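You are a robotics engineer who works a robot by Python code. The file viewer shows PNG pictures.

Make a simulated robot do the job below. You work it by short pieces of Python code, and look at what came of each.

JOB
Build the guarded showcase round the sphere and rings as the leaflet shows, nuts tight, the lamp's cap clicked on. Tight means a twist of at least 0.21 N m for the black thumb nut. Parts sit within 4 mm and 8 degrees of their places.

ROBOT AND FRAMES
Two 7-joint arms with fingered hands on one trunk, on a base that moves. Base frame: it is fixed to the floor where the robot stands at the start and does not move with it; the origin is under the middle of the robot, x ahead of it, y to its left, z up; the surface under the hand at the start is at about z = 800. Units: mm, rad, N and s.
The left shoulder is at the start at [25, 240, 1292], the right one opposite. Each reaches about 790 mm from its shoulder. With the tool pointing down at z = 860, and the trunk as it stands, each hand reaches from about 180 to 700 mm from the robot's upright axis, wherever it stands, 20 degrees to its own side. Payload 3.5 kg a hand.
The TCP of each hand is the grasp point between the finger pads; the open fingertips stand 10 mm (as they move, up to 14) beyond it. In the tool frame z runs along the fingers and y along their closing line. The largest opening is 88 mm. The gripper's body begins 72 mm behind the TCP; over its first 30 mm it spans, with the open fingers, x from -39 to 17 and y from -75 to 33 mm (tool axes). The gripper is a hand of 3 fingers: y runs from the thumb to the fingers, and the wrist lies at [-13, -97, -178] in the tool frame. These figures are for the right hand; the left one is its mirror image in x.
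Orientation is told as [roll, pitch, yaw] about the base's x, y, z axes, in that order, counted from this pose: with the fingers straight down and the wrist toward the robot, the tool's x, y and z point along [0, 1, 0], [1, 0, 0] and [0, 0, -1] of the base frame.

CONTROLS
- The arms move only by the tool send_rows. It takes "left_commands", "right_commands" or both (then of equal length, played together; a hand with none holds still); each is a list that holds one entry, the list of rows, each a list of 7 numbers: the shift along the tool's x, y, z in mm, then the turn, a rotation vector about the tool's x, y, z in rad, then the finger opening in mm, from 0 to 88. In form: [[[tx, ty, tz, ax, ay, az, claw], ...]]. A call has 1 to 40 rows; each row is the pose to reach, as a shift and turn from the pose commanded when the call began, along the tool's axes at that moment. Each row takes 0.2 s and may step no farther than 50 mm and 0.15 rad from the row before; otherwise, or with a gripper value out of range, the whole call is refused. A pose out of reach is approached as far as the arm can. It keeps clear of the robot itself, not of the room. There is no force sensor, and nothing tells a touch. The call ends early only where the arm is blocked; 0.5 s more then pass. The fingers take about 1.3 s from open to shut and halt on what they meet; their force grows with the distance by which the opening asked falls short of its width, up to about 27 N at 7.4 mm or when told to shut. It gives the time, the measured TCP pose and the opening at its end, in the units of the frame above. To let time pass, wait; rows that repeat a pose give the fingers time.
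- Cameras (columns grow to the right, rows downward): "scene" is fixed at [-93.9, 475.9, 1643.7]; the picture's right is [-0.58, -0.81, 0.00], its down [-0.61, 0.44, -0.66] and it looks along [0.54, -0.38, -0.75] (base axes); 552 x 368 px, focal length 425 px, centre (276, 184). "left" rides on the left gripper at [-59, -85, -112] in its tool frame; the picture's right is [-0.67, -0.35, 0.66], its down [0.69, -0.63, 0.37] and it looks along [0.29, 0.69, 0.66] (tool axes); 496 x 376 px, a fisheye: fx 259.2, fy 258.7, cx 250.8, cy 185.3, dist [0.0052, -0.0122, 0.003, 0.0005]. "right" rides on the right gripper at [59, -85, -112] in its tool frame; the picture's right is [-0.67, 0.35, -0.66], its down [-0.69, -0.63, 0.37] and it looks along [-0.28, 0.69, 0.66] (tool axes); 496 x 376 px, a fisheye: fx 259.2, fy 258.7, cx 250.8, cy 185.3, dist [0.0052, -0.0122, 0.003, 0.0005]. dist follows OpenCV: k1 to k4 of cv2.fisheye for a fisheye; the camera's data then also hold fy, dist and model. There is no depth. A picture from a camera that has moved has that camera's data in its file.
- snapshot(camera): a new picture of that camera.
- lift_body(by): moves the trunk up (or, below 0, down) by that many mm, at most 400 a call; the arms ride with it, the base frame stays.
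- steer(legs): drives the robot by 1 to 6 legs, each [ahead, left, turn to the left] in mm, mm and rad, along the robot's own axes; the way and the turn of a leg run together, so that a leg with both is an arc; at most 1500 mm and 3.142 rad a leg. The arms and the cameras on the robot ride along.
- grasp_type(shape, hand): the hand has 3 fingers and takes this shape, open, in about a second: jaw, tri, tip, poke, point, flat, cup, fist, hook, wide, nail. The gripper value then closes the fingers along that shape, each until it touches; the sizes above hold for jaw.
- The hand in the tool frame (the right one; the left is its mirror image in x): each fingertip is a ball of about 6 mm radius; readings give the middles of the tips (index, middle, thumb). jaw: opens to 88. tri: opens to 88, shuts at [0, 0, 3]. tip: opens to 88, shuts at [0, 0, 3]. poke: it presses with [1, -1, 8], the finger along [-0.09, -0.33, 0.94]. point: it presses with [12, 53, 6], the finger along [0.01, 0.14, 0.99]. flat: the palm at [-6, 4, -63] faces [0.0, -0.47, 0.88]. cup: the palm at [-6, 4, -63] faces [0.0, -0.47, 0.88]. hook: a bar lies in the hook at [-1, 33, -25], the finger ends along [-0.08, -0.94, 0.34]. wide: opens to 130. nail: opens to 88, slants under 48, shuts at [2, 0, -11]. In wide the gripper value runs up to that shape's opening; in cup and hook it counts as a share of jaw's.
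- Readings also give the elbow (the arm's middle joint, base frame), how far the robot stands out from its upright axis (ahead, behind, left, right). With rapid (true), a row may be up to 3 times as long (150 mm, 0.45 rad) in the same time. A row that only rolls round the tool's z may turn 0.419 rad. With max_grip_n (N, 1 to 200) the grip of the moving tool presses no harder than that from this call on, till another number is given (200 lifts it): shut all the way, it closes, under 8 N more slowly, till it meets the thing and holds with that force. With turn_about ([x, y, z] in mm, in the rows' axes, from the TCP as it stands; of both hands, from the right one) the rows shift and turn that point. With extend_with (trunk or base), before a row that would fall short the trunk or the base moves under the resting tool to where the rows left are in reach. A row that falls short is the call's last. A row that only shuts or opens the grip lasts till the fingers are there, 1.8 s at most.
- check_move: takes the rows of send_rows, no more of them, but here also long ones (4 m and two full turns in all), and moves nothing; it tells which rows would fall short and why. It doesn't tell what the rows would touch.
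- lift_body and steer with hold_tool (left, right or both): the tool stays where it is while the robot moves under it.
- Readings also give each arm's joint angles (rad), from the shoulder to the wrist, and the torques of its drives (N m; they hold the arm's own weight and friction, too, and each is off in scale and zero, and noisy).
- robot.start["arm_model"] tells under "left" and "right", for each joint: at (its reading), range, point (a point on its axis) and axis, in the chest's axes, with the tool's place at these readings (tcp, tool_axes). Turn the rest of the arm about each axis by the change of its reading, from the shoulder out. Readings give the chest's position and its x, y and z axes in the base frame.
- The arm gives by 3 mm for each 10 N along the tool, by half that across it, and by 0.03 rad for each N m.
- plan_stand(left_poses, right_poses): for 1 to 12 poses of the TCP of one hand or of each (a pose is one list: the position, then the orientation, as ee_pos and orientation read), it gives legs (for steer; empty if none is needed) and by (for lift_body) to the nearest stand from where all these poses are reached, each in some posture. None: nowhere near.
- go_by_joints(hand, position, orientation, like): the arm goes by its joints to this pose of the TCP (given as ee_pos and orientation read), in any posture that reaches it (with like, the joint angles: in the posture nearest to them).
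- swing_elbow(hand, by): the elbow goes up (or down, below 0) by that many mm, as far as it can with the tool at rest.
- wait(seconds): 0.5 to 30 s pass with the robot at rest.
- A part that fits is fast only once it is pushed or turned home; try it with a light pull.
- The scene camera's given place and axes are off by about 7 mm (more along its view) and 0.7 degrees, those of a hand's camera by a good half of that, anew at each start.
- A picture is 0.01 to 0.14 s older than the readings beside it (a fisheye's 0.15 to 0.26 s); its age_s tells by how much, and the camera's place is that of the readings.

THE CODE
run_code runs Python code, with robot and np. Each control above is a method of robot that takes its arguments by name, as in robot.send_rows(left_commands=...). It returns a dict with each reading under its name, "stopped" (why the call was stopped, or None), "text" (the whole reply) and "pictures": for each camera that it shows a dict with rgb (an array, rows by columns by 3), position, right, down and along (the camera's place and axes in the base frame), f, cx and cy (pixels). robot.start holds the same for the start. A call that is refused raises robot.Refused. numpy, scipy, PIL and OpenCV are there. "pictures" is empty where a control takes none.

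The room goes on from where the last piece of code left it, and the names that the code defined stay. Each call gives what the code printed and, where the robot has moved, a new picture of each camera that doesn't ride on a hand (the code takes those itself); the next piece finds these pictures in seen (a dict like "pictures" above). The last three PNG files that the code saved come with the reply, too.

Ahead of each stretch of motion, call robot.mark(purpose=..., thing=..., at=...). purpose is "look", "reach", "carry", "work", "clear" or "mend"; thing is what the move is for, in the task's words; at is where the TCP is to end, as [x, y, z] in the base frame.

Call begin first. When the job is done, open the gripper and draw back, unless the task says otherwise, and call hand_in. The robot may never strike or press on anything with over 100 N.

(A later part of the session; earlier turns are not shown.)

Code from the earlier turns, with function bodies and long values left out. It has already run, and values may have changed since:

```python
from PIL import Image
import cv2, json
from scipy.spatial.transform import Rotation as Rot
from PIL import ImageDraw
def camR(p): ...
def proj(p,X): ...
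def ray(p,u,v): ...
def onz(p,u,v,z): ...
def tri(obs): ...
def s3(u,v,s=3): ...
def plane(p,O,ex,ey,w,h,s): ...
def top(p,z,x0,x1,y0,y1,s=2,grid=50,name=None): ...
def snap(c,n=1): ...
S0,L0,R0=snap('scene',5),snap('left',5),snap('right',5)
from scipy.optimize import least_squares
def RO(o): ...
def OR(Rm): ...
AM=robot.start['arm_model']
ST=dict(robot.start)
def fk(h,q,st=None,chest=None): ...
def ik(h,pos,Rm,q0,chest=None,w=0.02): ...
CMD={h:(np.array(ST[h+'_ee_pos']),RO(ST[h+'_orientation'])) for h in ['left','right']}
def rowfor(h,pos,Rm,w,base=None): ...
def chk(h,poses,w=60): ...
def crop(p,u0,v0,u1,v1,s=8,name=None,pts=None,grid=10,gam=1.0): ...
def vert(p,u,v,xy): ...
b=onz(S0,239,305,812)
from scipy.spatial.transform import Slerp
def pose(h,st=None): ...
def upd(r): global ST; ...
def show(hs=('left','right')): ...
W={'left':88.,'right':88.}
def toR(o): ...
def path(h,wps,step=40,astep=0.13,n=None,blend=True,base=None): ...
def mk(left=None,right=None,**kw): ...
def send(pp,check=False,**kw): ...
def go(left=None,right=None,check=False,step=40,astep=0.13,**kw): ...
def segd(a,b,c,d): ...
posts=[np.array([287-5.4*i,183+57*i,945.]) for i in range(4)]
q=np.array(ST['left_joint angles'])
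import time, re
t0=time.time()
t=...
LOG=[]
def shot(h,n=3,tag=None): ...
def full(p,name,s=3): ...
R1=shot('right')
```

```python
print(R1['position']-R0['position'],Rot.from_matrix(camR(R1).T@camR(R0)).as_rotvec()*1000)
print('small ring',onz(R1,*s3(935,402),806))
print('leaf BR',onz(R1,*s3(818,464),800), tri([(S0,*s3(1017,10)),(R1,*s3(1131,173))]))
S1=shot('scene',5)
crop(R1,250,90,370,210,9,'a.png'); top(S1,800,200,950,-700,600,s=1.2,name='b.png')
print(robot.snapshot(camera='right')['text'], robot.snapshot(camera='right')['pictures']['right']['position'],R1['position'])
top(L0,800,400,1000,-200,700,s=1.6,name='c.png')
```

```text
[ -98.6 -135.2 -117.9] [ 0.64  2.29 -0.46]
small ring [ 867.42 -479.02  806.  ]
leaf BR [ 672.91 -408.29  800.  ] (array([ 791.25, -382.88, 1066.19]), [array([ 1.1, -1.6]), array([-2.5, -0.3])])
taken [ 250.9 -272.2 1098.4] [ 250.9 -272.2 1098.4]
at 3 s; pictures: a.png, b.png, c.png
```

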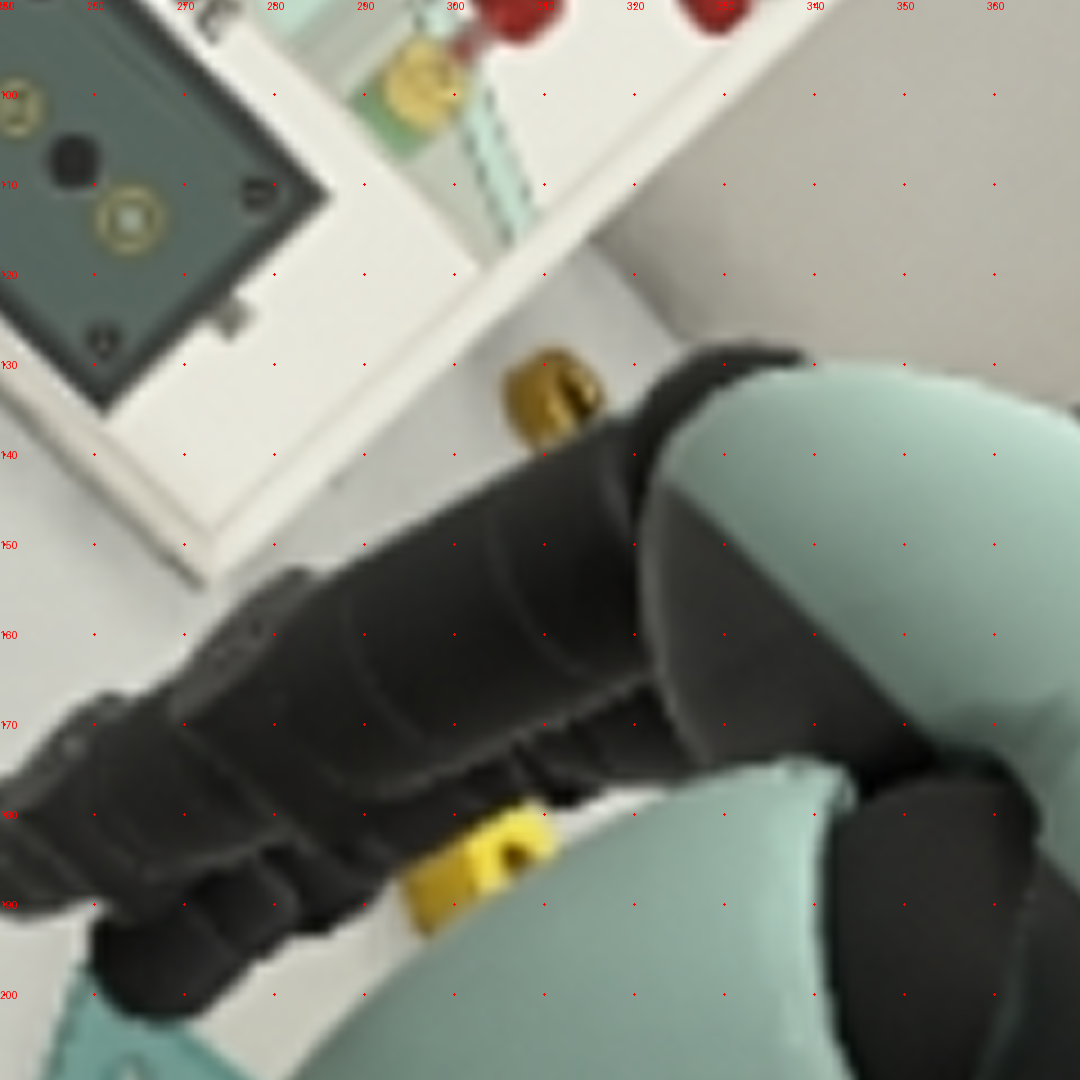

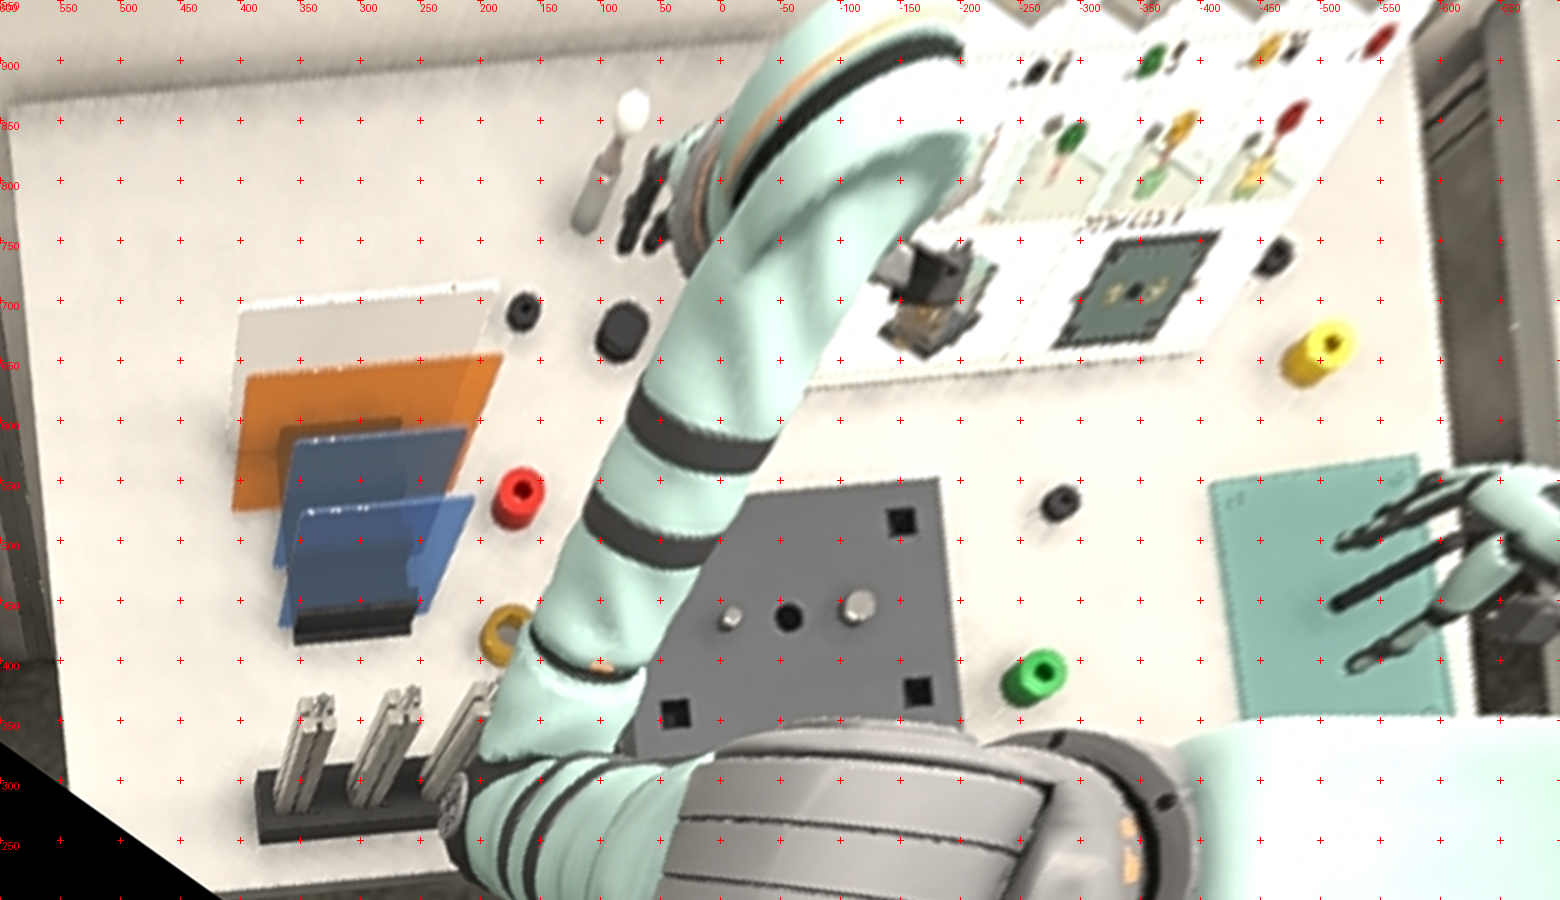

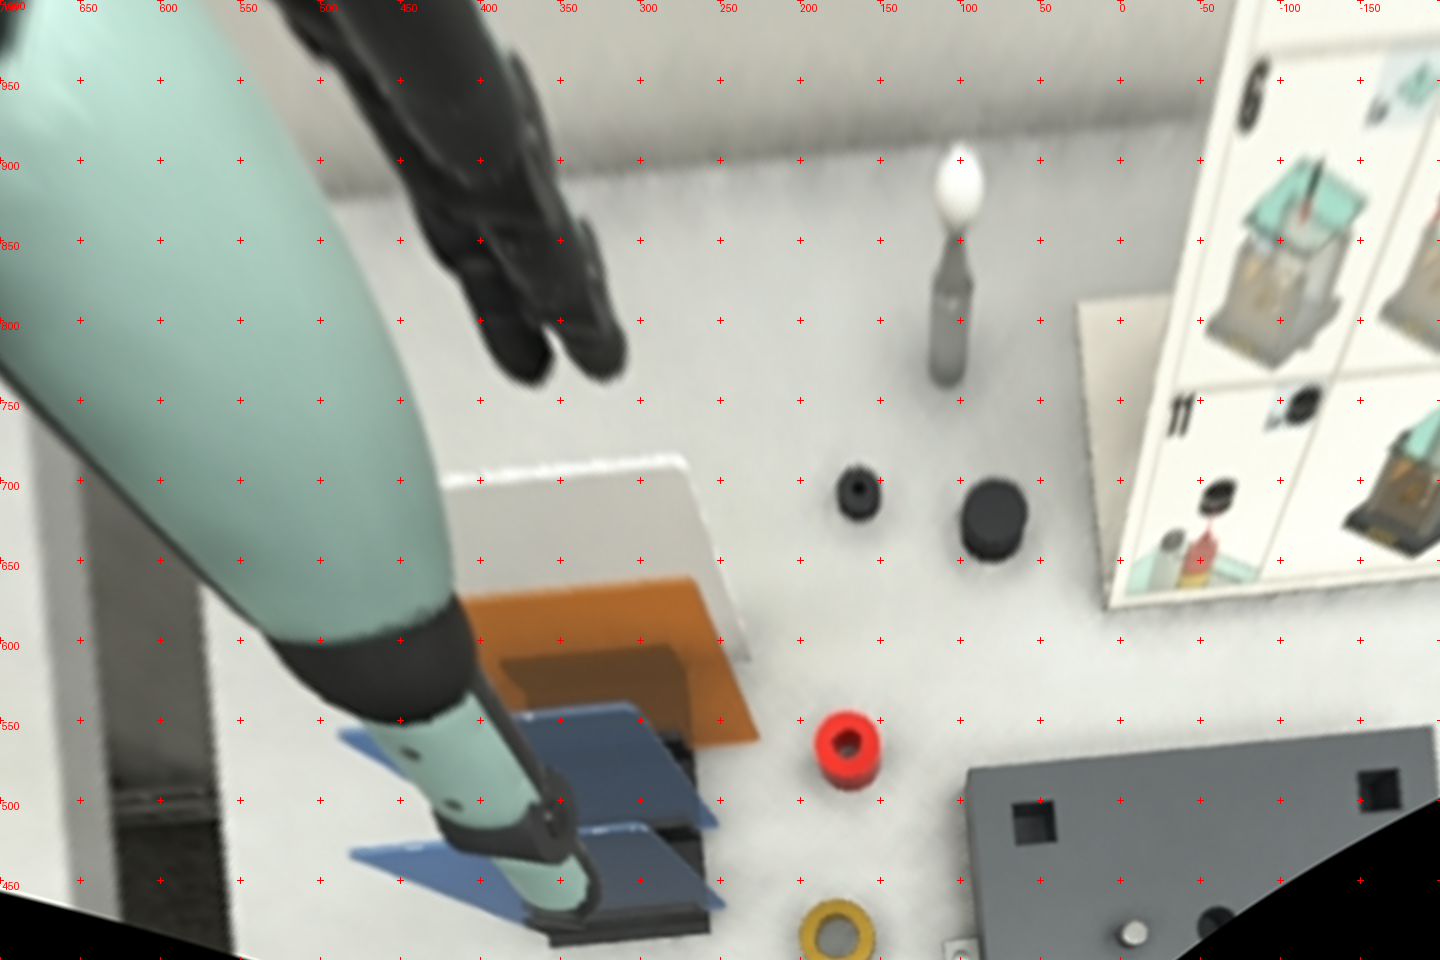

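```python
from scipy.ndimage import map_coordinates, gaussian_filter
def Rz(a): return np.array([[np.cos(a),-np.sin(a),0],[np.sin(a),np.cos(a),0],[0,0,1.]])
def RV(v): return Rot.from_rotvec(v).as_matrix()
class Cur:
    def __init__(s,X,Tn,name='',pol=0): s.X=X;s.T=Tn;s.name=name;s.pol=pol
def seg(a,b,n=8,m=0.12,name='',pol=0):
    a=np.array(a,float);b=np.array(b,float);t=np.linspace(m,1-m,n)[:,None]
    return Cur(a+t*(b-a),np.repeat(((b-a)/np.linalg.norm(b-a))[None],n,0),name,pol)
def circ(c,r,n=24,a0=0,a1=2*np.pi,Rm=np.eye(3),name='',pol=0):
    t=a0+(np.arange(n)+.5)/n*(a1-a0)
    return Cur(np.array(c)+r*np.c_[np.cos(t),np.sin(t),0*t]@Rm.T,np.c_[-np.sin(t),np.cos(t),0*t]@Rm.T,name,pol)
def cyl(cam,c,r,h,Rm=np.eye(3),parts='tsb',n=12,name='',rt=None):
    # c: centre of bottom. t: whole top rim, f: far half of the top rim, s: sides, b: near half of the bottom rim
    c=np.array(c,float);d=Rm.T@(cam['position']-c);az=np.arctan2(d[1],d[0]);al=np.arccos(min(r/max(np.hypot(d[0],d[1]),1e-6),0.99));ax=Rm[:,2];o=[]
    rt=rt or r
    if 't' in parts:o.append(circ(c+ax*h,rt,2*n,az,az+2*np.pi,Rm,name+'t'))
    if 'f' in parts:o.append(circ(c+ax*h,rt,n,az+al,az+2*np.pi-al,Rm,name+'f'))
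    if 'b' in parts:o.append(circ(c,r,n,az-al,az+al,Rm,name+'b'))
    for ch,sg in(('l',-1),('r',1)):
        if 's' in parts or ch in parts:
            e=Rm@np.array([np.cos(az+sg*al),np.sin(az+sg*al),0])*r;o.append(seg(c+e,c+e+ax*h,max(3,n//2),name=name+ch))
    return o
def sph(cam,c,r,n=24,name=''):
    d=np.array(c)-cam['position'];D=np.linalg.norm(d);z=d/D;x=np.cross(z,[0,0,1.]);x/=np.linalg.norm(x);y=np.cross(z,x)
    return circ(np.array(c)-z*r*r/D,r*np.sqrt(1-r*r/D/D),n,Rm=np.c_[x,y,z],name=name)
def adj(p,mount=np.zeros(6),own=np.zeros(6)):
    # mount: shift (mm) and turn (mrad) in camera axes; own: same in base axes
    q=dict(p);C=camR(p).T
    q['position']=p['position']+C@mount[:3]+own[:3]
    C=RV(np.array(own[3:])/1000)@C@RV(np.array(mount[3:])/1000)
    U,_,Vt=np.linalg.svd(C);C=U@Vt
    q['right'],q['down'],q['along']=C.T;return q
def gimg(p):
    if 'g' not in LOG[p['id']]: LOG[p['id']]['g']=[gaussian_filter(p['rgb'][...,k].astype(float),0.5) for k in range(3)]
    return LOG[p['id']]['g']
def measure(cam,curs,rng,thr=4,mask=None):
    X=np.vstack([c.X for c in curs]);Tn=np.vstack([c.T for c in curs]);pol=np.concatenate([[c.pol]*len(c.X) for c in curs])
    uv=proj(cam,X);t=proj(cam,X+0.1*Tn)-uv;t/=np.linalg.norm(t,axis=1)[:,None];n=np.c_[t[:,1],-t[:,0]]
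    s=np.arange(-rng-.5,rng+.51,0.25);g=gimg(cam);pr=0
    for o in(-0.7,0,0.7):
        Q=uv[:,None]+s[None,:,None]*n[:,None]+o*t[:,None]
        pr=pr+np.stack([map_coordinates(gk,[Q[...,1],Q[...,0]],order=1,mode='nearest') for gk in g],-1)/3
    d=pr[:,4:]-pr[:,:-4];s=s[2:-2];m=np.linalg.norm(d,axis=2)/1.73
    m=np.where(pol[:,None]*d.sum(2)<0,0,m)
    m=gaussian_filter(m,(0,1.0),mode='nearest')
    ok=np.zeros(len(X),bool);off=np.zeros(len(X));H_,W_=g[0].shape
    for i in range(len(X)):
        mi=m[i];pk=np.where((mi[1:-1]>=mi[:-2])&(mi[1:-1]>mi[2:])&(mi[1:-1]>thr))[0]+1
        if not len(pk) or not(2<uv[i,0]<W_-3 and 2<uv[i,1]<H_-3):continue
        if cam.get('model') and np.hypot(uv[i,0]-250.8,uv[i,1]-185.3)>284:continue
        if mask is not None and mask[int(round(uv[i,1])),int(round(uv[i,0]))]:continue
        j=pk[np.argmax(mi[pk]*np.exp(-.5*(s[pk]/(rng*.9))**2))]
        off[i]=s[j]+0.25*0.5*(mi[j-1]-mi[j+1])/(mi[j-1]-2*mi[j]+mi[j+1]);ok[i]=True
    return dict(ok=ok,n=n,q=uv+off[:,None]*n,uv=uv)
def pmask(p,polys,s=3):
    m=np.zeros(p['rgb'].shape[:2],np.uint8)
    for pl in polys: cv2.fillPoly(m,[np.round(np.array(pl)/s).astype(np.int32)],1)
    LOG[p['id']]['mask']=m>0
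def fit(par,sig,views,rngs=(4,2.5,1.5,1.5),spx=0.35,extra=None,verbose=True,x0=None):
    # par: dict of values; sig: dict of prior sigmas of the free ones; views: list of f(par)->(cam,curves)
    keys=list(sig);sz=[np.size(par[k]) for k in keys]
    pri=np.concatenate([np.atleast_1d(par[k]).astype(float) for k in keys]);sg=np.concatenate([np.broadcast_to(sig[k],(n,)) for k,n in zip(keys,sz)]).astype(float)
    def un(x):
        d=dict(par);i=0
        for k,n in zip(keys,sz): d[k]=x[i] if np.ndim(par[k])==0 else x[i:i+n];i+=n
        return d
    x=pri.copy() if x0 is None else np.concatenate([np.atleast_1d(x0.get(k,par[k])).astype(float) for k in keys])
    for rng in rngs:
        d=un(x);Ms=[]
        for v in views:
            cam,cs=v(d);Ms.append(measure(cam,cs,rng,mask=LOG[cam['id']].get('mask')))
        def f(x,raw=False):
            d=un(x);o=[]
            for v,M in zip(views,Ms):
                cam,cs=v(d);r=((proj(cam,np.vstack([c.X for c in cs]))-M['q'])*M['n']).sum(1)[M['ok']];o.append(r)
            if raw:return o
            r=np.concatenate(o)/spx;c=max(1.2,rng/2/spx/1.5) if rng>1.6 else 1.2
            r=np.sign(r)*c*np.sqrt(np.log1p((r/c)**2))
            return np.r_[r,(x-pri)/sg,extra(d) if extra else []]
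        s=least_squares(f,x,x_scale=np.minimum(sg,1.0),max_nfev=25);x=s.x
    d=un(x);cov=np.linalg.pinv(s.jac.T@s.jac);sd=un(np.sqrt(np.diag(cov)))
    if verbose:
        print('n/med px',[(len(r),round(float(np.median(abs(r))),2)) for r in f(x,True) if len(r)])
        for k in keys: print(' ',k,np.round(d[k],4 if np.max(abs(np.array(d[k])))<0.5 else 2),'±',np.round(sd[k],3 if np.max(sd[k])<.05 else 2))
    return d
def over(view,d,name=None,s=None,box=None,gam=0.8,pad=15):
    cam,cs=view(d);uv=proj(cam,np.vstack([c.X for c in cs]));H_,W_=cam['rgb'].shape[:2]
    if box is None: box=(max(0,uv[:,0].min()-pad),max(0,uv[:,1].min()-pad),min(W_,uv[:,0].max()+pad),min(H_,uv[:,1].max()+pad))
    u0,v0,u1,v1=map(int,box);s=s or max(2,min(14,int(1200/max(u1-u0,v1-v0))))
    im=crop(cam,u0,v0,u1,v1,s,grid=20 if s<8 else 10,gam=gam);dr=ImageDraw.Draw(im);M=measure(cam,cs,1.5,mask=LOG[cam['id']].get('mask'))
    for (u,v),ok in zip(uv,M['ok']):
        x,y=(u-u0+.5)*s,(v-v0+.5)*s;dr.ellipse([x-1.5,y-1.5,x+1.5,y+1.5],fill=(0,255,0) if ok else (255,0,255))
    if name:im.save(name)
    return im
G=dict(B=np.array([420,-45,824.]),psi=0.095,ba=135.,bb=105.,hy=102.,hx=72.,hs=12.3,rc=12.,py=50.,rs=6.5,rb=12.5,ph=14.,bh=24.,mleft=np.zeros(6),mright=np.zeros(6),mscene=np.zeros(6))
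def BP(d,x,y,z=0): return d['B']+Rz(d['psi'])@np.array([x,y,z],float)
def plate(d,cam,holes=((1,1),(1,-1),(-1,1),(-1,-1)),centre=True,pegs='sb',outline=(0,1,2,3)):
    o=[];cs=[(1,1),(-1,1),(-1,-1),(1,-1)]
    for i in outline:
        a,b=cs[i],cs[(i+1)%4];o.append(seg(BP(d,a[0]*d['bb'],a[1]*d['ba']),BP(d,b[0]*d['bb'],b[1]*d['ba']),20,0.04,'out%d'%i))
    for sx,sy in holes:
        for i in range(4):
            a,b=cs[i],cs[(i+1)%4];o.append(seg(BP(d,sx*d['hx']+a[0]*d['hs'],sy*d['hy']+a[1]*d['hs']),BP(d,sx*d['hx']+b[0]*d['hs'],sy*d['hy']+b[1]*d['hs']),5,0.2,'h'))
    if centre:o.append(circ(BP(d,0,0),d['rc'],20))
    if 's' in pegs:o+=cyl(cam,BP(d,0,d['py']),d['rs'],d['ph'],parts='f',n=8)
    if 'b' in pegs:o+=cyl(cam,BP(d,0,-d['py']),d['rb'],d['ph'],parts='f',n=12)
    return o
def CAM(d,p): return adj(p,d['m'+p['h']],d.get('o%d'%p['id'],np.zeros(6)))
def vplate(p,**kw):
    def v(d):
        cam=CAM(d,p);return cam,plate(d,cam,**kw)
    return v
over(vplate(R0),G,'a.png');over(vplate(R1),G,'b.png');over(vplate(L0),G,'c.png')
```

```text
at 3 s; pictures: a.png, b.png, c.png
```

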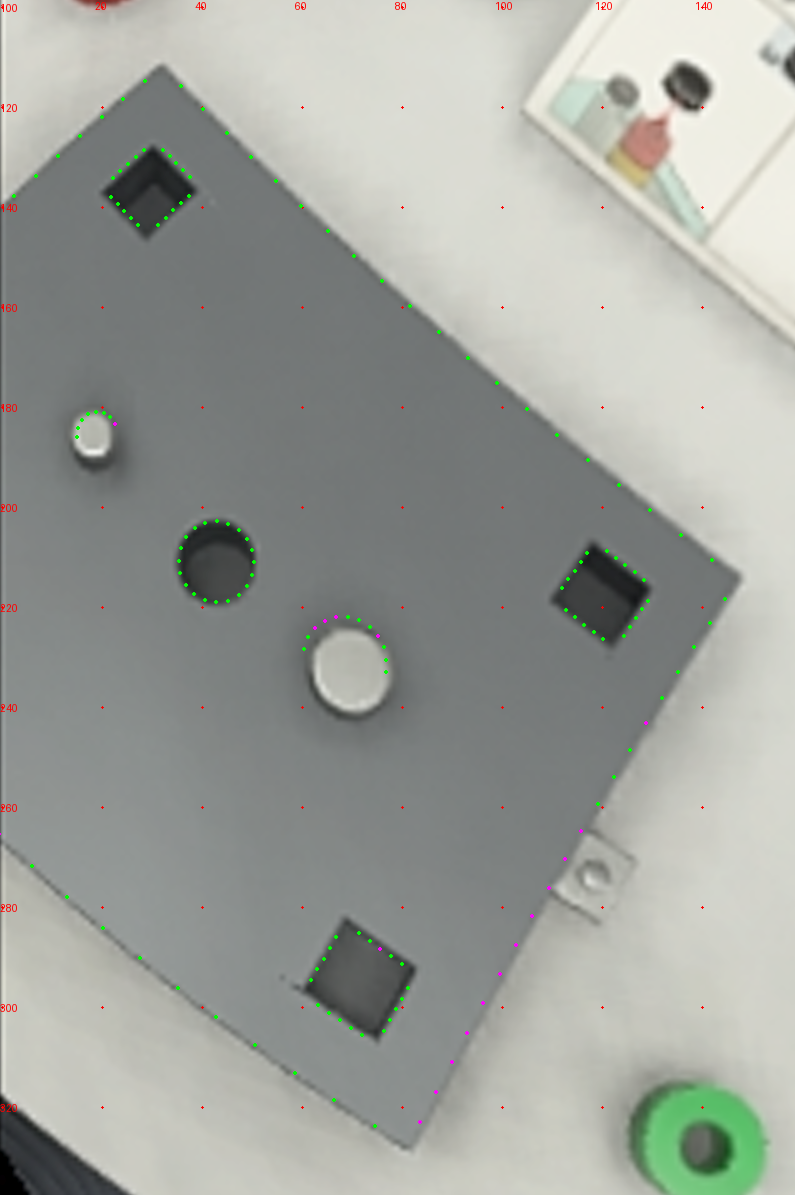

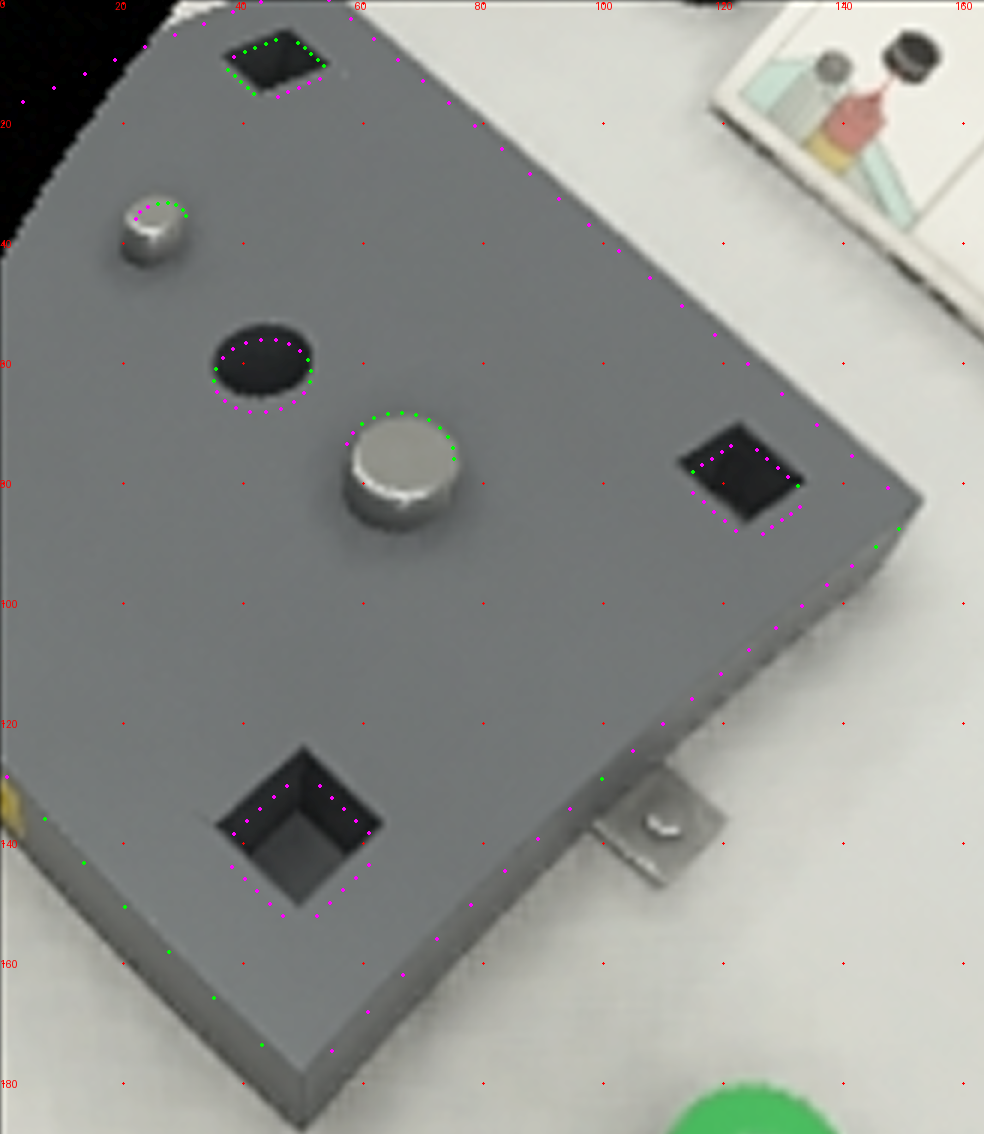

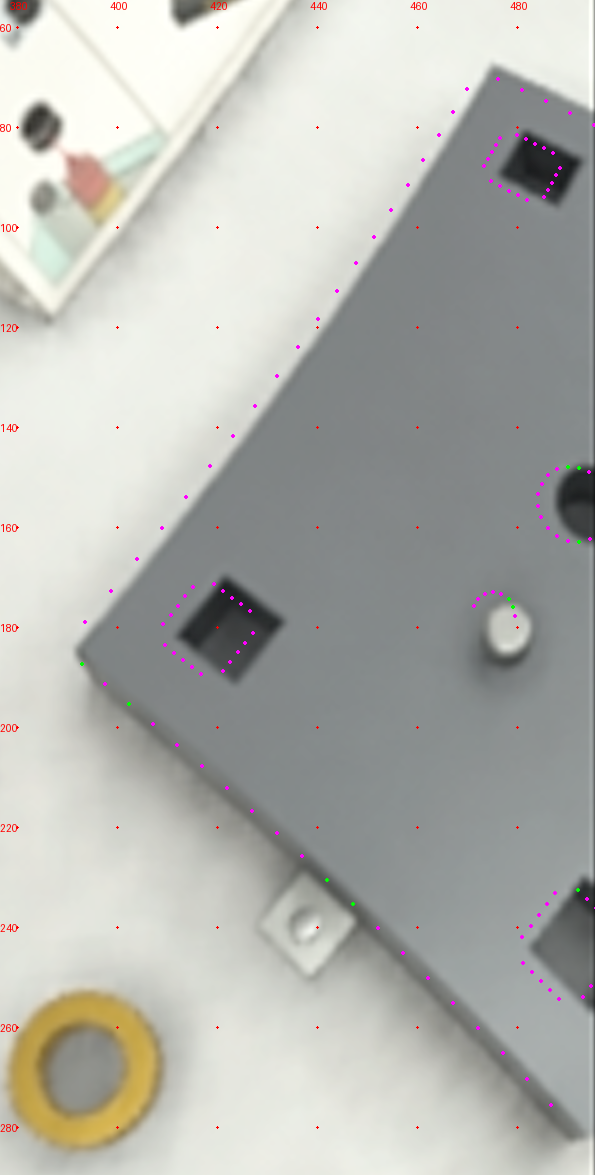

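```python
def plate(d,cam,holes=((1,1),(1,-1),(-1,1),(-1,-1)),centre=True,pegs='sb',outline=(0,1,2,3)):
    o=[];cs=[(1,1),(-1,1),(-1,-1),(1,-1)]
    cl=Rz(-d['psi'])@(LOG[cam['id']]['position']-G['B'])
    face=[cl[1]>135,cl[0]<-105,cl[1]<-135,cl[0]>105]
    for i in outline:
        a,b=cs[i],cs[(i+1)%4];z=-d['bh'] if face[i] else 0
        o.append(seg(BP(d,a[0]*d['bb'],a[1]*d['ba'],z),BP(d,b[0]*d['bb'],b[1]*d['ba'],z),20,0.04,'out%d'%i,-1))
    for sx,sy in holes:
        for i in range(4):
            a,b=cs[i],cs[(i+1)%4];o.append(seg(BP(d,sx*d['hx']+a[0]*d['hs'],sy*d['hy']+a[1]*d['hs']),BP(d,sx*d['hx']+b[0]*d['hs'],sy*d['hy']+b[1]*d['hs']),5,0.2,'h',-1))
    if centre:o.append(circ(BP(d,0,0),d['rc'],20,pol=-1))
    for ch,sg,r in(('s',1,d['rs']),('b',-1,d['rb'])):
        if ch in pegs:
            c=cyl(cam,BP(d,0,sg*d['py']),r,d['ph'],parts='f',n=10)[0];c.pol=1;o.append(c)
    return o
G['B']=np.array([420,-46,829.]);G['bh']=28.;G['ph']=11.
pmask(S1,[[(700,200),(870,200),(880,600),(935,700),(1000,660),(1160,540),(1656,400),(1656,1104),(700,1104)]])
PV=[vplate(R0),vplate(R1),vplate(L0),vplate(S1)]
sig=dict(B=10,psi=.05,ba=5,bb=5,hy=5,hx=5,hs=2,rc=2,py=3,rs=2,rb=2,ph=5,bh=8,mleft=[3,3,3,6,6,6],mright=[3,3,3,6,6,6],mscene=[5,5,7,10,10,10])
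for p in(R0,R1,L0): G['o%d'%p['id']]=np.zeros(6);sig['o%d'%p['id']]=[1,1,1,1.5,1.5,1.5]
G1=fit(G,sig,PV,rngs=(6,4,2.5,1.5,1.5))
over(PV[1],G1,'a.png')
def tipsW(p): return p['tcp']+p['tips']@p['Rt'].T
def vtips(p):
    def v(d):
        cam=CAM(d,p);return cam,[sph(cam,c,6,16) for c in tipsW(p)]
    return v
over(vtips(R1),G1,'b.png');over(vtips(L0),G1,'c.png')
```

```text
n/med px [(156, 0.11), (145, 0.08), (111, 0.1), (130, 0.15)]
  B [417.26 -45.09 832.65] ± [2.31 2.14 2.79]
  psi 0.0944 ± 0.003
  ba 133.67 ± 0.68
  bb 104.18 ± 0.54
  hy 98.92 ± 0.5
  hx 69.49 ± 0.36
  hs 12.0 ± 0.08
  rc 11.98 ± 0.1
  py 51.33 ± 0.29
  rs 6.07 ± 0.17
  rb 11.1 ± 0.18
  ph 10.38 ± 0.3
  bh 29.53 ± 0.74
  mleft [ 1.23 -2.16  2.19  0.09 -3.89 -1.63] ± [2.21 2.19 2.19 3.54 3.89 2.92]
  mright [-0.92 -0.89 -0.52 -2.6  -3.13  3.71] ± [2.24 2.3  2.2  2.67 2.56 2.57]
  mscene [  2.9    1.85 -10.96   6.42   0.3   -2.23] ± [3.46 3.46 4.67 2.92 3.12 3.29]
  o2 [ 0.09 -0.32 -0.22 -0.02  0.25  0.03] ± [0.82 0.81 0.8  1.31 1.38 1.17]
  o3 [-0.11  0.47  0.22  0.24 -0.07 -0.22] ± [0.83 0.84 0.81 1.3  1.36 1.17]
  o1 [ 0.27 -0.19 -0.16  0.08 -0.2   0.15] ± [0.98 0.97 0.97 1.46 1.47 1.47]
at 3 s; pictures: a.png, b.png, c.png
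```

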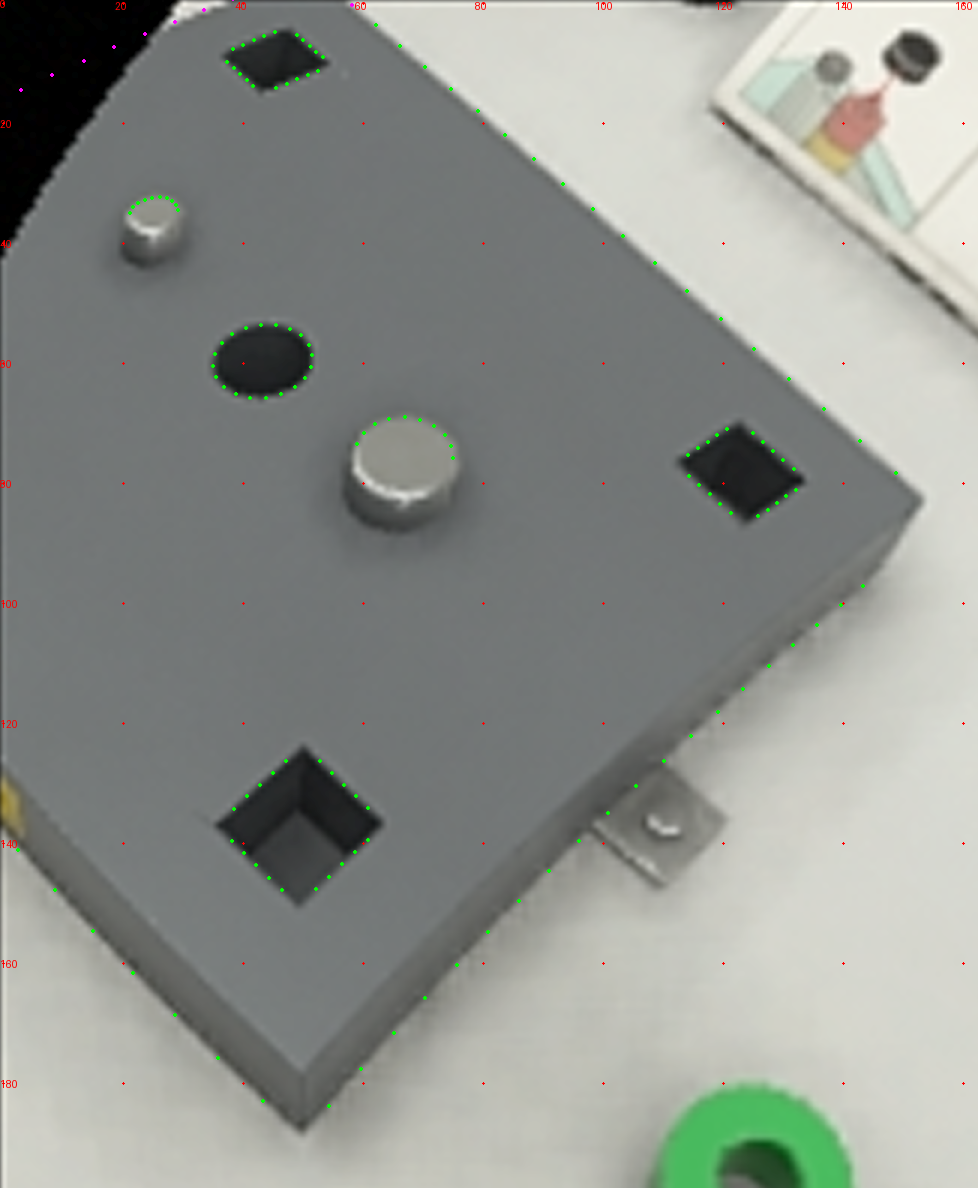

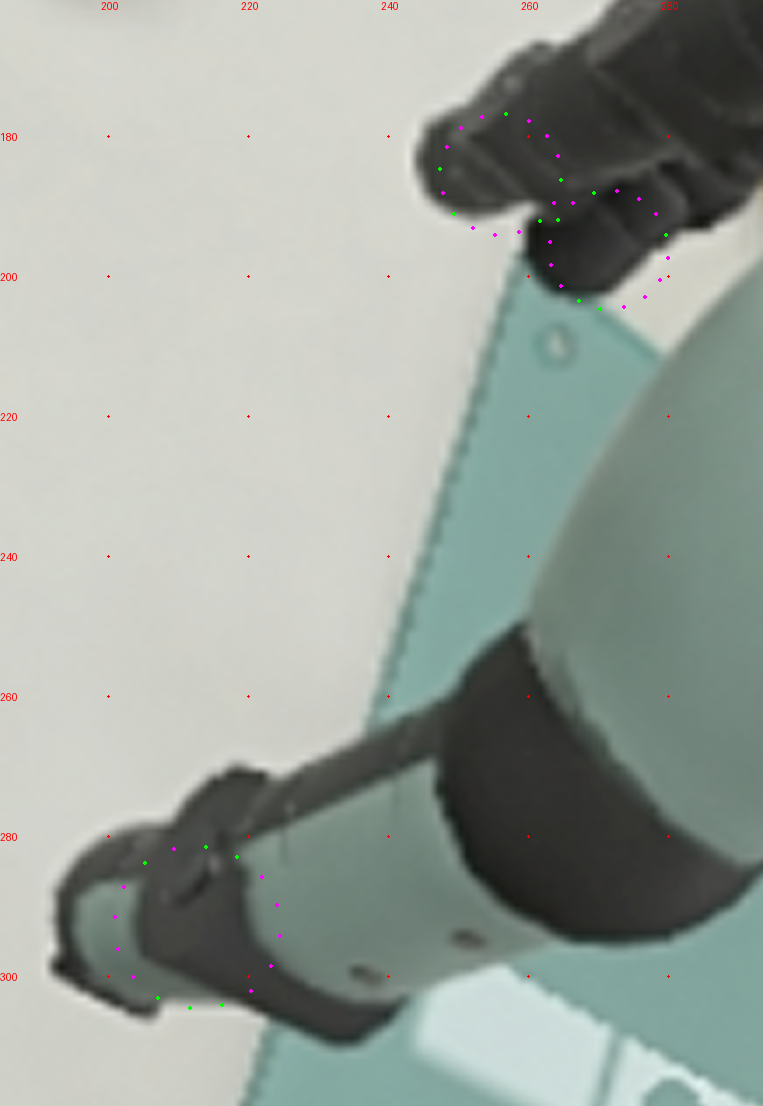

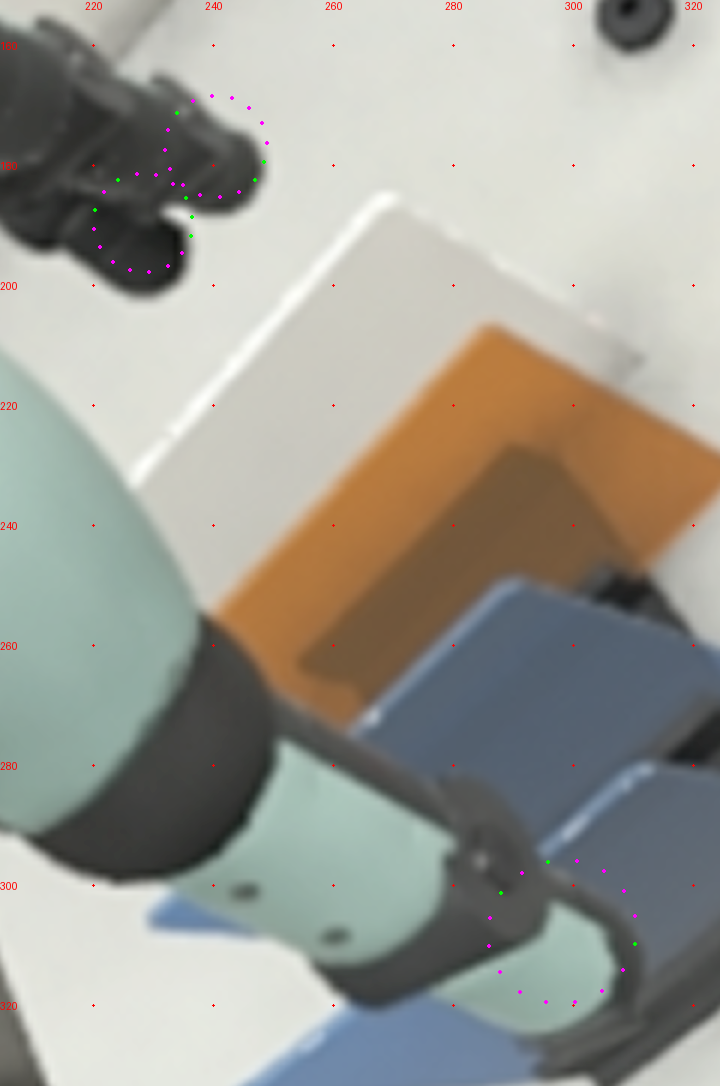

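```python
G.update(hy=100.,hx=70.)
sig.update(hy=.3,hx=.2)
G1=fit(G,sig,PV,rngs=(2.5,1.5),x0=G1,verbose=False)
print({k:np.round(v,3) for k,v in G1.items() if k[0]!='o'})
def tab(d): return d['B'][2]-d['bh']
def vring(p,key,parts='t',hole=True,pol=0):
    def v(d):
        cam=CAM(d,p);c=np.r_[d[key],tab(d)];o=cyl(cam,c,d[key+'_r'],d[key+'_h'],parts=parts,n=14)
        if hole:o.append(circ(c+[0,0,d[key+'_h']],d[key+'_i'],16))
        return cam,o
    return v
D=dict(G1);D.update(LR=np.array([412.,177]),LR_r=23.,LR_h=12.,LR_i=13.)
pmask(S1,[[(700,200),(870,200),(880,600),(935,700),(1000,660),(1160,540),(1656,400),(1656,1104),(775,1104),(768,680),(735,560)]])
V=[vring(L0,'LR','fb'),vring(S1,'LR','fb')]
D=fit(D,dict(LR=5,LR_r=3,LR_h=6,LR_i=3),V,rngs=(3,2,1.5))
over(V[0],D,'a.png');over(V[1],D,'b.png')
for yaw in(1.1,1.25,1.4): print(yaw,chk('right',[([380,0,900],[0,0,yaw*.7]),([412,160,870],[0,0,yaw]),([412,177,806],[0,0,yaw])]))
```

```text
{'B': array([418.33, -45.55, 829.93]), 'psi': np.float64(0.094), 'ba': np.float64(134.7), 'bb': np.float64(104.976), 'hy': np.float64(99.7), 'hx': np.float64(70.01), 'hs': np.float64(12.088), 'rc': np.float64(12.073), 'py': np.float64(51.721), 'rs': np.float64(6.091), 'rb': np.float64(11.164), 'ph': np.float64(10.488), 'bh': np.float64(29.821), 'mleft': array([ 0.52, -1.84,  2.59,  0.12, -4.16, -1.67]), 'mright': array([ 0.11,  0.28,  0.2 , -2.39, -3.24,  3.79]), 'mscene': array([  1.65,   3.18, -16.02,   6.73,   0.4 ,  -2.35])}
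n/med px [(44, 0.12), (23, 0.11)]
  LR [415.75 175.24] ± [0.17 0.12]
  LR_r 22.78 ± 0.13
  LR_h 14.75 ± 0.69
  LR_i 13.63 ± 0.14
1.1 every row is in reach
right fingertips at the last pose, as now bent (base frame): [[325.0, 80.0, 679.0], [338.0, 75.0, 681.0], [292.0, 5.0, 683.0]]
1.25 every row is in reach
right fingertips at the last pose, as now bent (base frame): [[319.0, 82.0, 679.0], [332.0, 79.0, 681.0], [298.0, 3.0, 683.0]]
1.4 every row is in reach
right fingertips at the last pose, as now bent (base frame): [[313.0, 83.0, 679.0], [327.0, 81.0, 681.0], [304.0, 1.0, 683.0]]
at 3 s; pictures: scene, a.png, b.png
```

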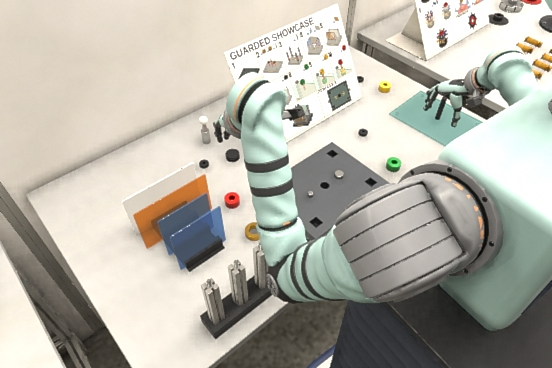

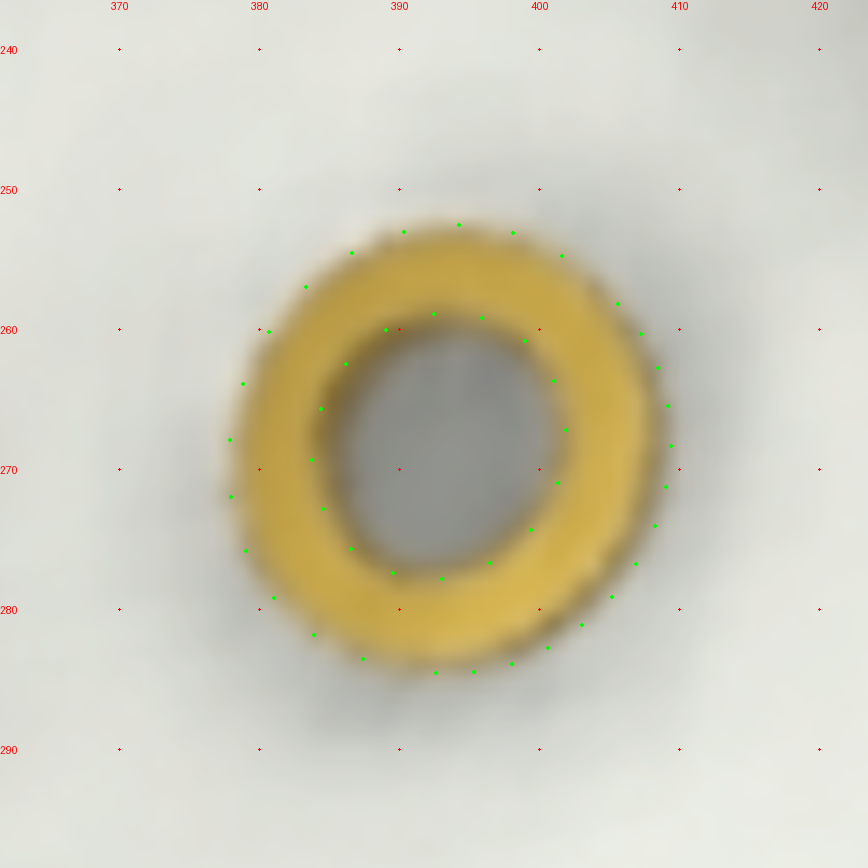

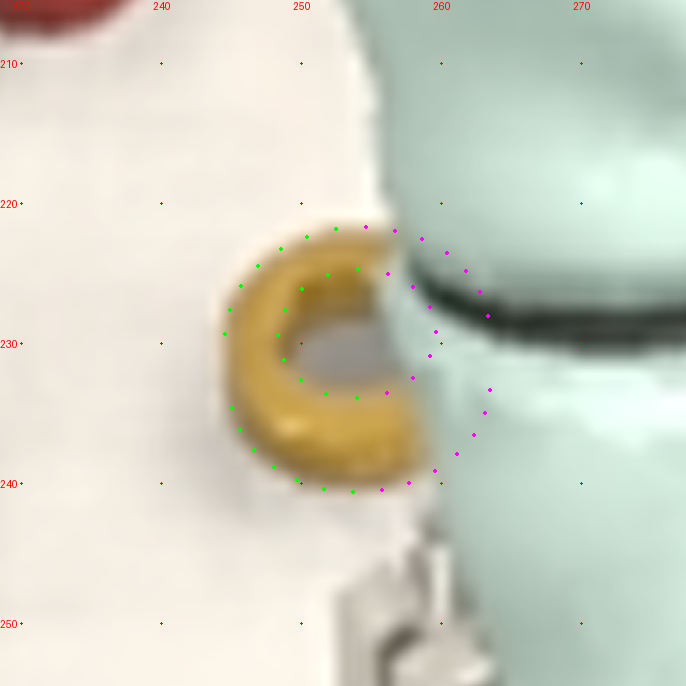

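```python
def chk(h,poses,w=60,**kw):
    r=robot.check_move(**{h+'_commands':[[rowfor(h,p,toR(o),w,pose(h)) for p,o in poses]]},**kw); return r['text']
for yaw in(1.0,1.15,1.3): print(yaw,chk('right',[([380,0,900],[0,0,yaw*.7]),([412,160,870],[0,0,yaw]),([416,175,806],[0,0,yaw])]))
# left-hand alternative: clearance against elbow height
def swivel(h,pos,Rm,q0,ez):
    lo,hi=np.array(AM[h]['range']).T
    def f(q):
        p,Rr,pts=fk(h,q); return np.r_[(p-pos)/10,Rot.from_matrix(Rr@Rm.T).as_rotvec()*30,(pts[3][2]-ez)/50,0.01*(q-q0)]
    s=least_squares(f,np.clip(q0,lo+1e-3,hi-1e-3),bounds=(lo,hi));return s.x,fk(h,s.x)[2],np.linalg.norm(f(s.x)[:6])
posts=[np.array([286-5.7*i,188+60*i,958.]) for i in range(4)]
for yaw in(.7,1.0,1.3):
  for ez in(1010,1060,1110,1160):
    qq,pts,e=swivel('left',np.array([416,175,808]),toR(yaw),np.array([.25,.13,-.55,1.49,.23,-1.98,2.23]),ez)
    print(yaw,ez,qq,round(e,2),pts[3],[round(segd(pts[4],pts[5],p,p-[0,0,140])) for p in posts[:2]])
```

```text
1.0 every row is in reach
right fingertips at the last pose, as now bent (base frame): [[432.0, 210.0, 798.0], [444.0, 203.0, 800.0], [392.0, 138.0, 801.0]]
1.15 every row is in reach
right fingertips at the last pose, as now bent (base frame): [[426.0, 212.0, 798.0], [440.0, 207.0, 800.0], [397.0, 135.0, 802.0]]
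1.3 every row is in reach
right fingertips at the last pose, as now bent (base frame): [[420.0, 214.0, 798.0], [434.0, 211.0, 800.0], [403.0, 133.0, 802.0]]
0.7 1010 [ 0.26  0.29 -0.68  1.59  0.3  -1.8   2.01] 0.0 [ 112.81  304.47 1010.  ] [32, 64]
0.7 1060 [ 0.52  0.52 -1.08  1.6   0.65 -1.86  2.42] 0.0 [ 181.    354.14 1060.  ] [43, 54]
0.7 1110 [ 0.77  0.61 -1.43  1.61  0.85 -1.79  2.66] 0.0 [ 234.2   361.57 1110.  ] [60, 78]
0.7 1160 [ 1.02  0.6  -1.76  1.61  0.98 -1.66  2.85] 0.0 [ 278.9   344.18 1160.  ] [74, 104]
1.0 1010 [ 0.31  0.2  -0.64  1.48  0.37 -2.03  2.34] 0.0 [ 127.24  276.5  1010.  ] [36, 72]
1.0 1060 [ 0.58  0.45 -1.08  1.5   0.84 -2.09  2.77] 0.0 [ 196.48  329.64 1060.  ] [49, 59]
1.0 1110 [ 0.82  0.53 -1.43  1.5   1.08 -1.97  2.98] 0.0 [ 247.16  336.88 1110.  ] [74, 90]
1.0 1160 [ 0.9   0.54 -1.53  1.5   1.13 -1.9   3.  ] 0.33 [ 261.71  334.36 1126.93] [82, 102]
1.3 1010 [ 0.24 -0.23 -0.14  1.35 -0.22 -1.92  2.17] 0.0 [ 102.29  162.85 1009.99] [81, 135]
1.3 1060 [ 0.24 -0.4   0.08  1.34 -0.52 -1.72  1.97] 0.05 [  95.84  120.78 1023.22] [100, 157]
1.3 1110 [ 0.24 -0.4   0.08  1.34 -0.52 -1.72  1.97] 0.13 [  96.77  120.74 1023.5 ] [100, 157]
1.3 1160 [ 0.24 -0.4   0.08  1.33 -0.52 -1.72  1.97] 0.21 [  97.74  120.7  1023.79] [100, 157]
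at 3 s; pictures: scene
```

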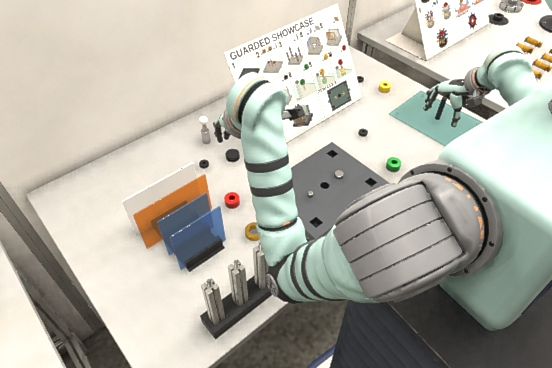

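```python
import ast
def getcmd(h):
    rows=[[401.3,398.7,402.1,0,0,0],[400.4,-399.1,-403.6,np.pi,0,0],[-402.7,401.9,-398.2,0,np.pi,0],[-397.5,-400.6,399.4,0,0,np.pi]]
    obs=[]
    for rw in rows:
        t=robot.check_move(**{h+'_commands':[[list(map(float,rw))+[50]]]})['text']
        obs.append(np.array(ast.literal_eval(re.search(r'\(base frame\): (\[\[.*?\]\])',t).group(1))))
    p0,Rr=pose(h);tp=np.array(ST[h+'_fingertips'])
    def f(x):
        Rm=RV(x[3:6]/1000)@Rr;t=tp+x[6:].reshape(3,3)
        return np.concatenate([((p0+x[:3]+(np.array(rw[:3])+t@RV(rw[3:]).T)@Rm.T)-o).ravel() for rw,o in zip(rows,obs)])
    s=least_squares(f,np.zeros(15));x=s.x
    CMD[h]=(p0+x[:3],RV(x[3:6]/1000)@Rr)
    print(h,'cmd',CMD[h][0],np.round(OR(CMD[h][1])*1000,1),'mrad; minus reading',x[:6],'rms',round(float(np.std(s.fun)),2))
for h in('left','right'): getcmd(h)
def mk(left=None,right=None,**kw):
    hs={h:w for h,w in(('left',left),('right',right)) if w}
    n=max(len(path(h,w,base=CMD[h],**kw)) for h,w in hs.items())
    return {h:path(h,w,n=n,base=CMD[h],**kw) for h,w in hs.items()}
def send(pp,check=False,**kw):
    cmd={h+'_commands':[[rowfor(h,p,Rm,w,CMD[h]) for p,Rm,w in v]] for h,v in pp.items()}
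    if check: return robot.check_move(**cmd,**kw)['text']
    r=upd(robot.send_rows(**cmd,**kw))
    for h,v in pp.items(): W[h]=v[-1][2];CMD[h]=(v[-1][0].copy(),v[-1][1].copy())
    if r['stopped'] or 'short' in r['text'] or not r['text'].startswith('t:'):
        print('!!',r['stopped'],r['text'].split('\nt:')[0][:500])
    if r['stopped'] or 'short' in r['text']:
        for h in pp:getcmd(h)
    return r
def chk(h,poses,w=60,**kw):
    r=robot.check_move(**{h+'_commands':[[rowfor(h,p,toR(o),w,CMD[h]) for p,o in poses]]},**kw); return r['text'].split('\n')[0]
def show(hs=('left','right')):
    print('t',ST['t'])
    for h in hs:
        p,Rm=pose(h);pf,Rf,_=fk(h,ST[h+'_joint angles'])
        print(h,'cmd',CMD[h][0],np.round(OR(CMD[h][1]),3),'read-cmd',p-CMD[h][0],np.round(Rot.from_matrix(Rm@CMD[h][1].T).as_rotvec()*1000),'fk-cmd',pf-CMD[h][0],'w',ST[h+'_width'],'\n   elb',ST[h+'_elbow'],'q',ST[h+'_joint angles'],'tau',ST[h+'_joint torques'])
_shot=shot
def shot(h,n=3,tag=None):
    p=_shot(h,n,tag)
    if h!='scene': p['cmd']=CMD[h];p['st']={k:v for k,v in ST.items() if k!='arm_model'}
    return p
R1['cmd']=CMD['right'];L0['cmd']=CMD['left']
show()
wp=[([385,-20,925],0.8,66),([412,165,862],1.2,64)]
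go(right=wp,check=True)
```

```text
left cmd [ 422.77  196.62 1085.76] [-0.   1.2  0.2] mrad; minus reading [-1.03  0.52  1.16 -0.04 -1.81 -0.82] rms 0.16
right cmd [ 333.53 -329.63  985.93] [-1.8  0.1  0.8] mrad; minus reading [-1.87 -0.73 -1.07 -3.8  -2.94  0.81] rms 0.06
t 2.7
left cmd [ 422.77  196.62 1085.76] [-0.  0.  0.] read-cmd [ 1.03 -0.52 -1.16] [0. 2. 1.] fk-cmd [-1.55  0.14  0.55] w 87.7 
   elb [168.2, 249.2, 1024.9] q [0.438, 0.065, -0.009, 2.258, 1.152, -2.7, 1.29] tau [13.16, 0.39, 0.52, 3.24, 0.17, 0.13, -0.25]
right cmd [ 333.53 -329.63  985.93] [-0.  0.  0.] read-cmd [1.87 0.73 1.07] [ 4.  3. -1.] fk-cmd [-1.51 -0.05  1.74] w 72.9 
   elb [-4.7, -361.5, 1014.0] q [-0.14, 0.396, 0.208, 2.368, 1.072, -1.918, 0.733] tau [2.76, 5.25, 1.97, 3.63, -0.03, 0.27, 0.08]
14 rows: every row is in reach
right fingertips at the last pose, as now bent (base frame): [[422.0, 204.0, 857.0], [436.0, 200.0, 859.0], [397.0, 126.0, 860.0]]
at 3 s; pictures: scene
```

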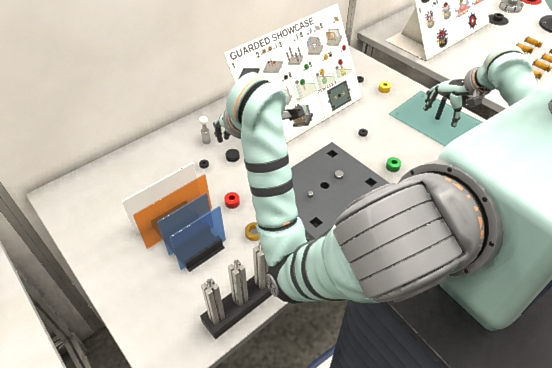

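```python
robot.mark(purpose='reach',thing='large ring',at=[416,175,811])
go(right=wp)
R2=shot('right');S2=shot('scene');L2=shot('left')
print(ST['right_fingertips'],R2['position']-(CMD['right'][0]+CMD['right'][1]@[59,-85,-112]))
full(R2,'a.png');full(L2,'b.png');full(S2,'c.png')
```

```text
t 6.6
right cmd [412. 165. 862.] [0.  0.  1.2] read-cmd [ 1.2  1.3 -0.5] [-6. -1. -2.] fk-cmd [0.53 0.51 1.96] w 63.5 
   elb [238.6, -171.6, 1086.2] q [0.827, -0.042, -1.014, 1.065, 1.012, -1.002, 0.122] tau [10.41, -2.5, 3.23, 4.13, 0.05, 0.33, 0.08]
[[4.6, 37.9, 3.1], [-9.6, 38.5, 3.9], [-0.3, -39.3, 2.1]] [1.69 0.84 1.  ]
at 7 s; pictures: scene, a.png, b.png, c.png
```

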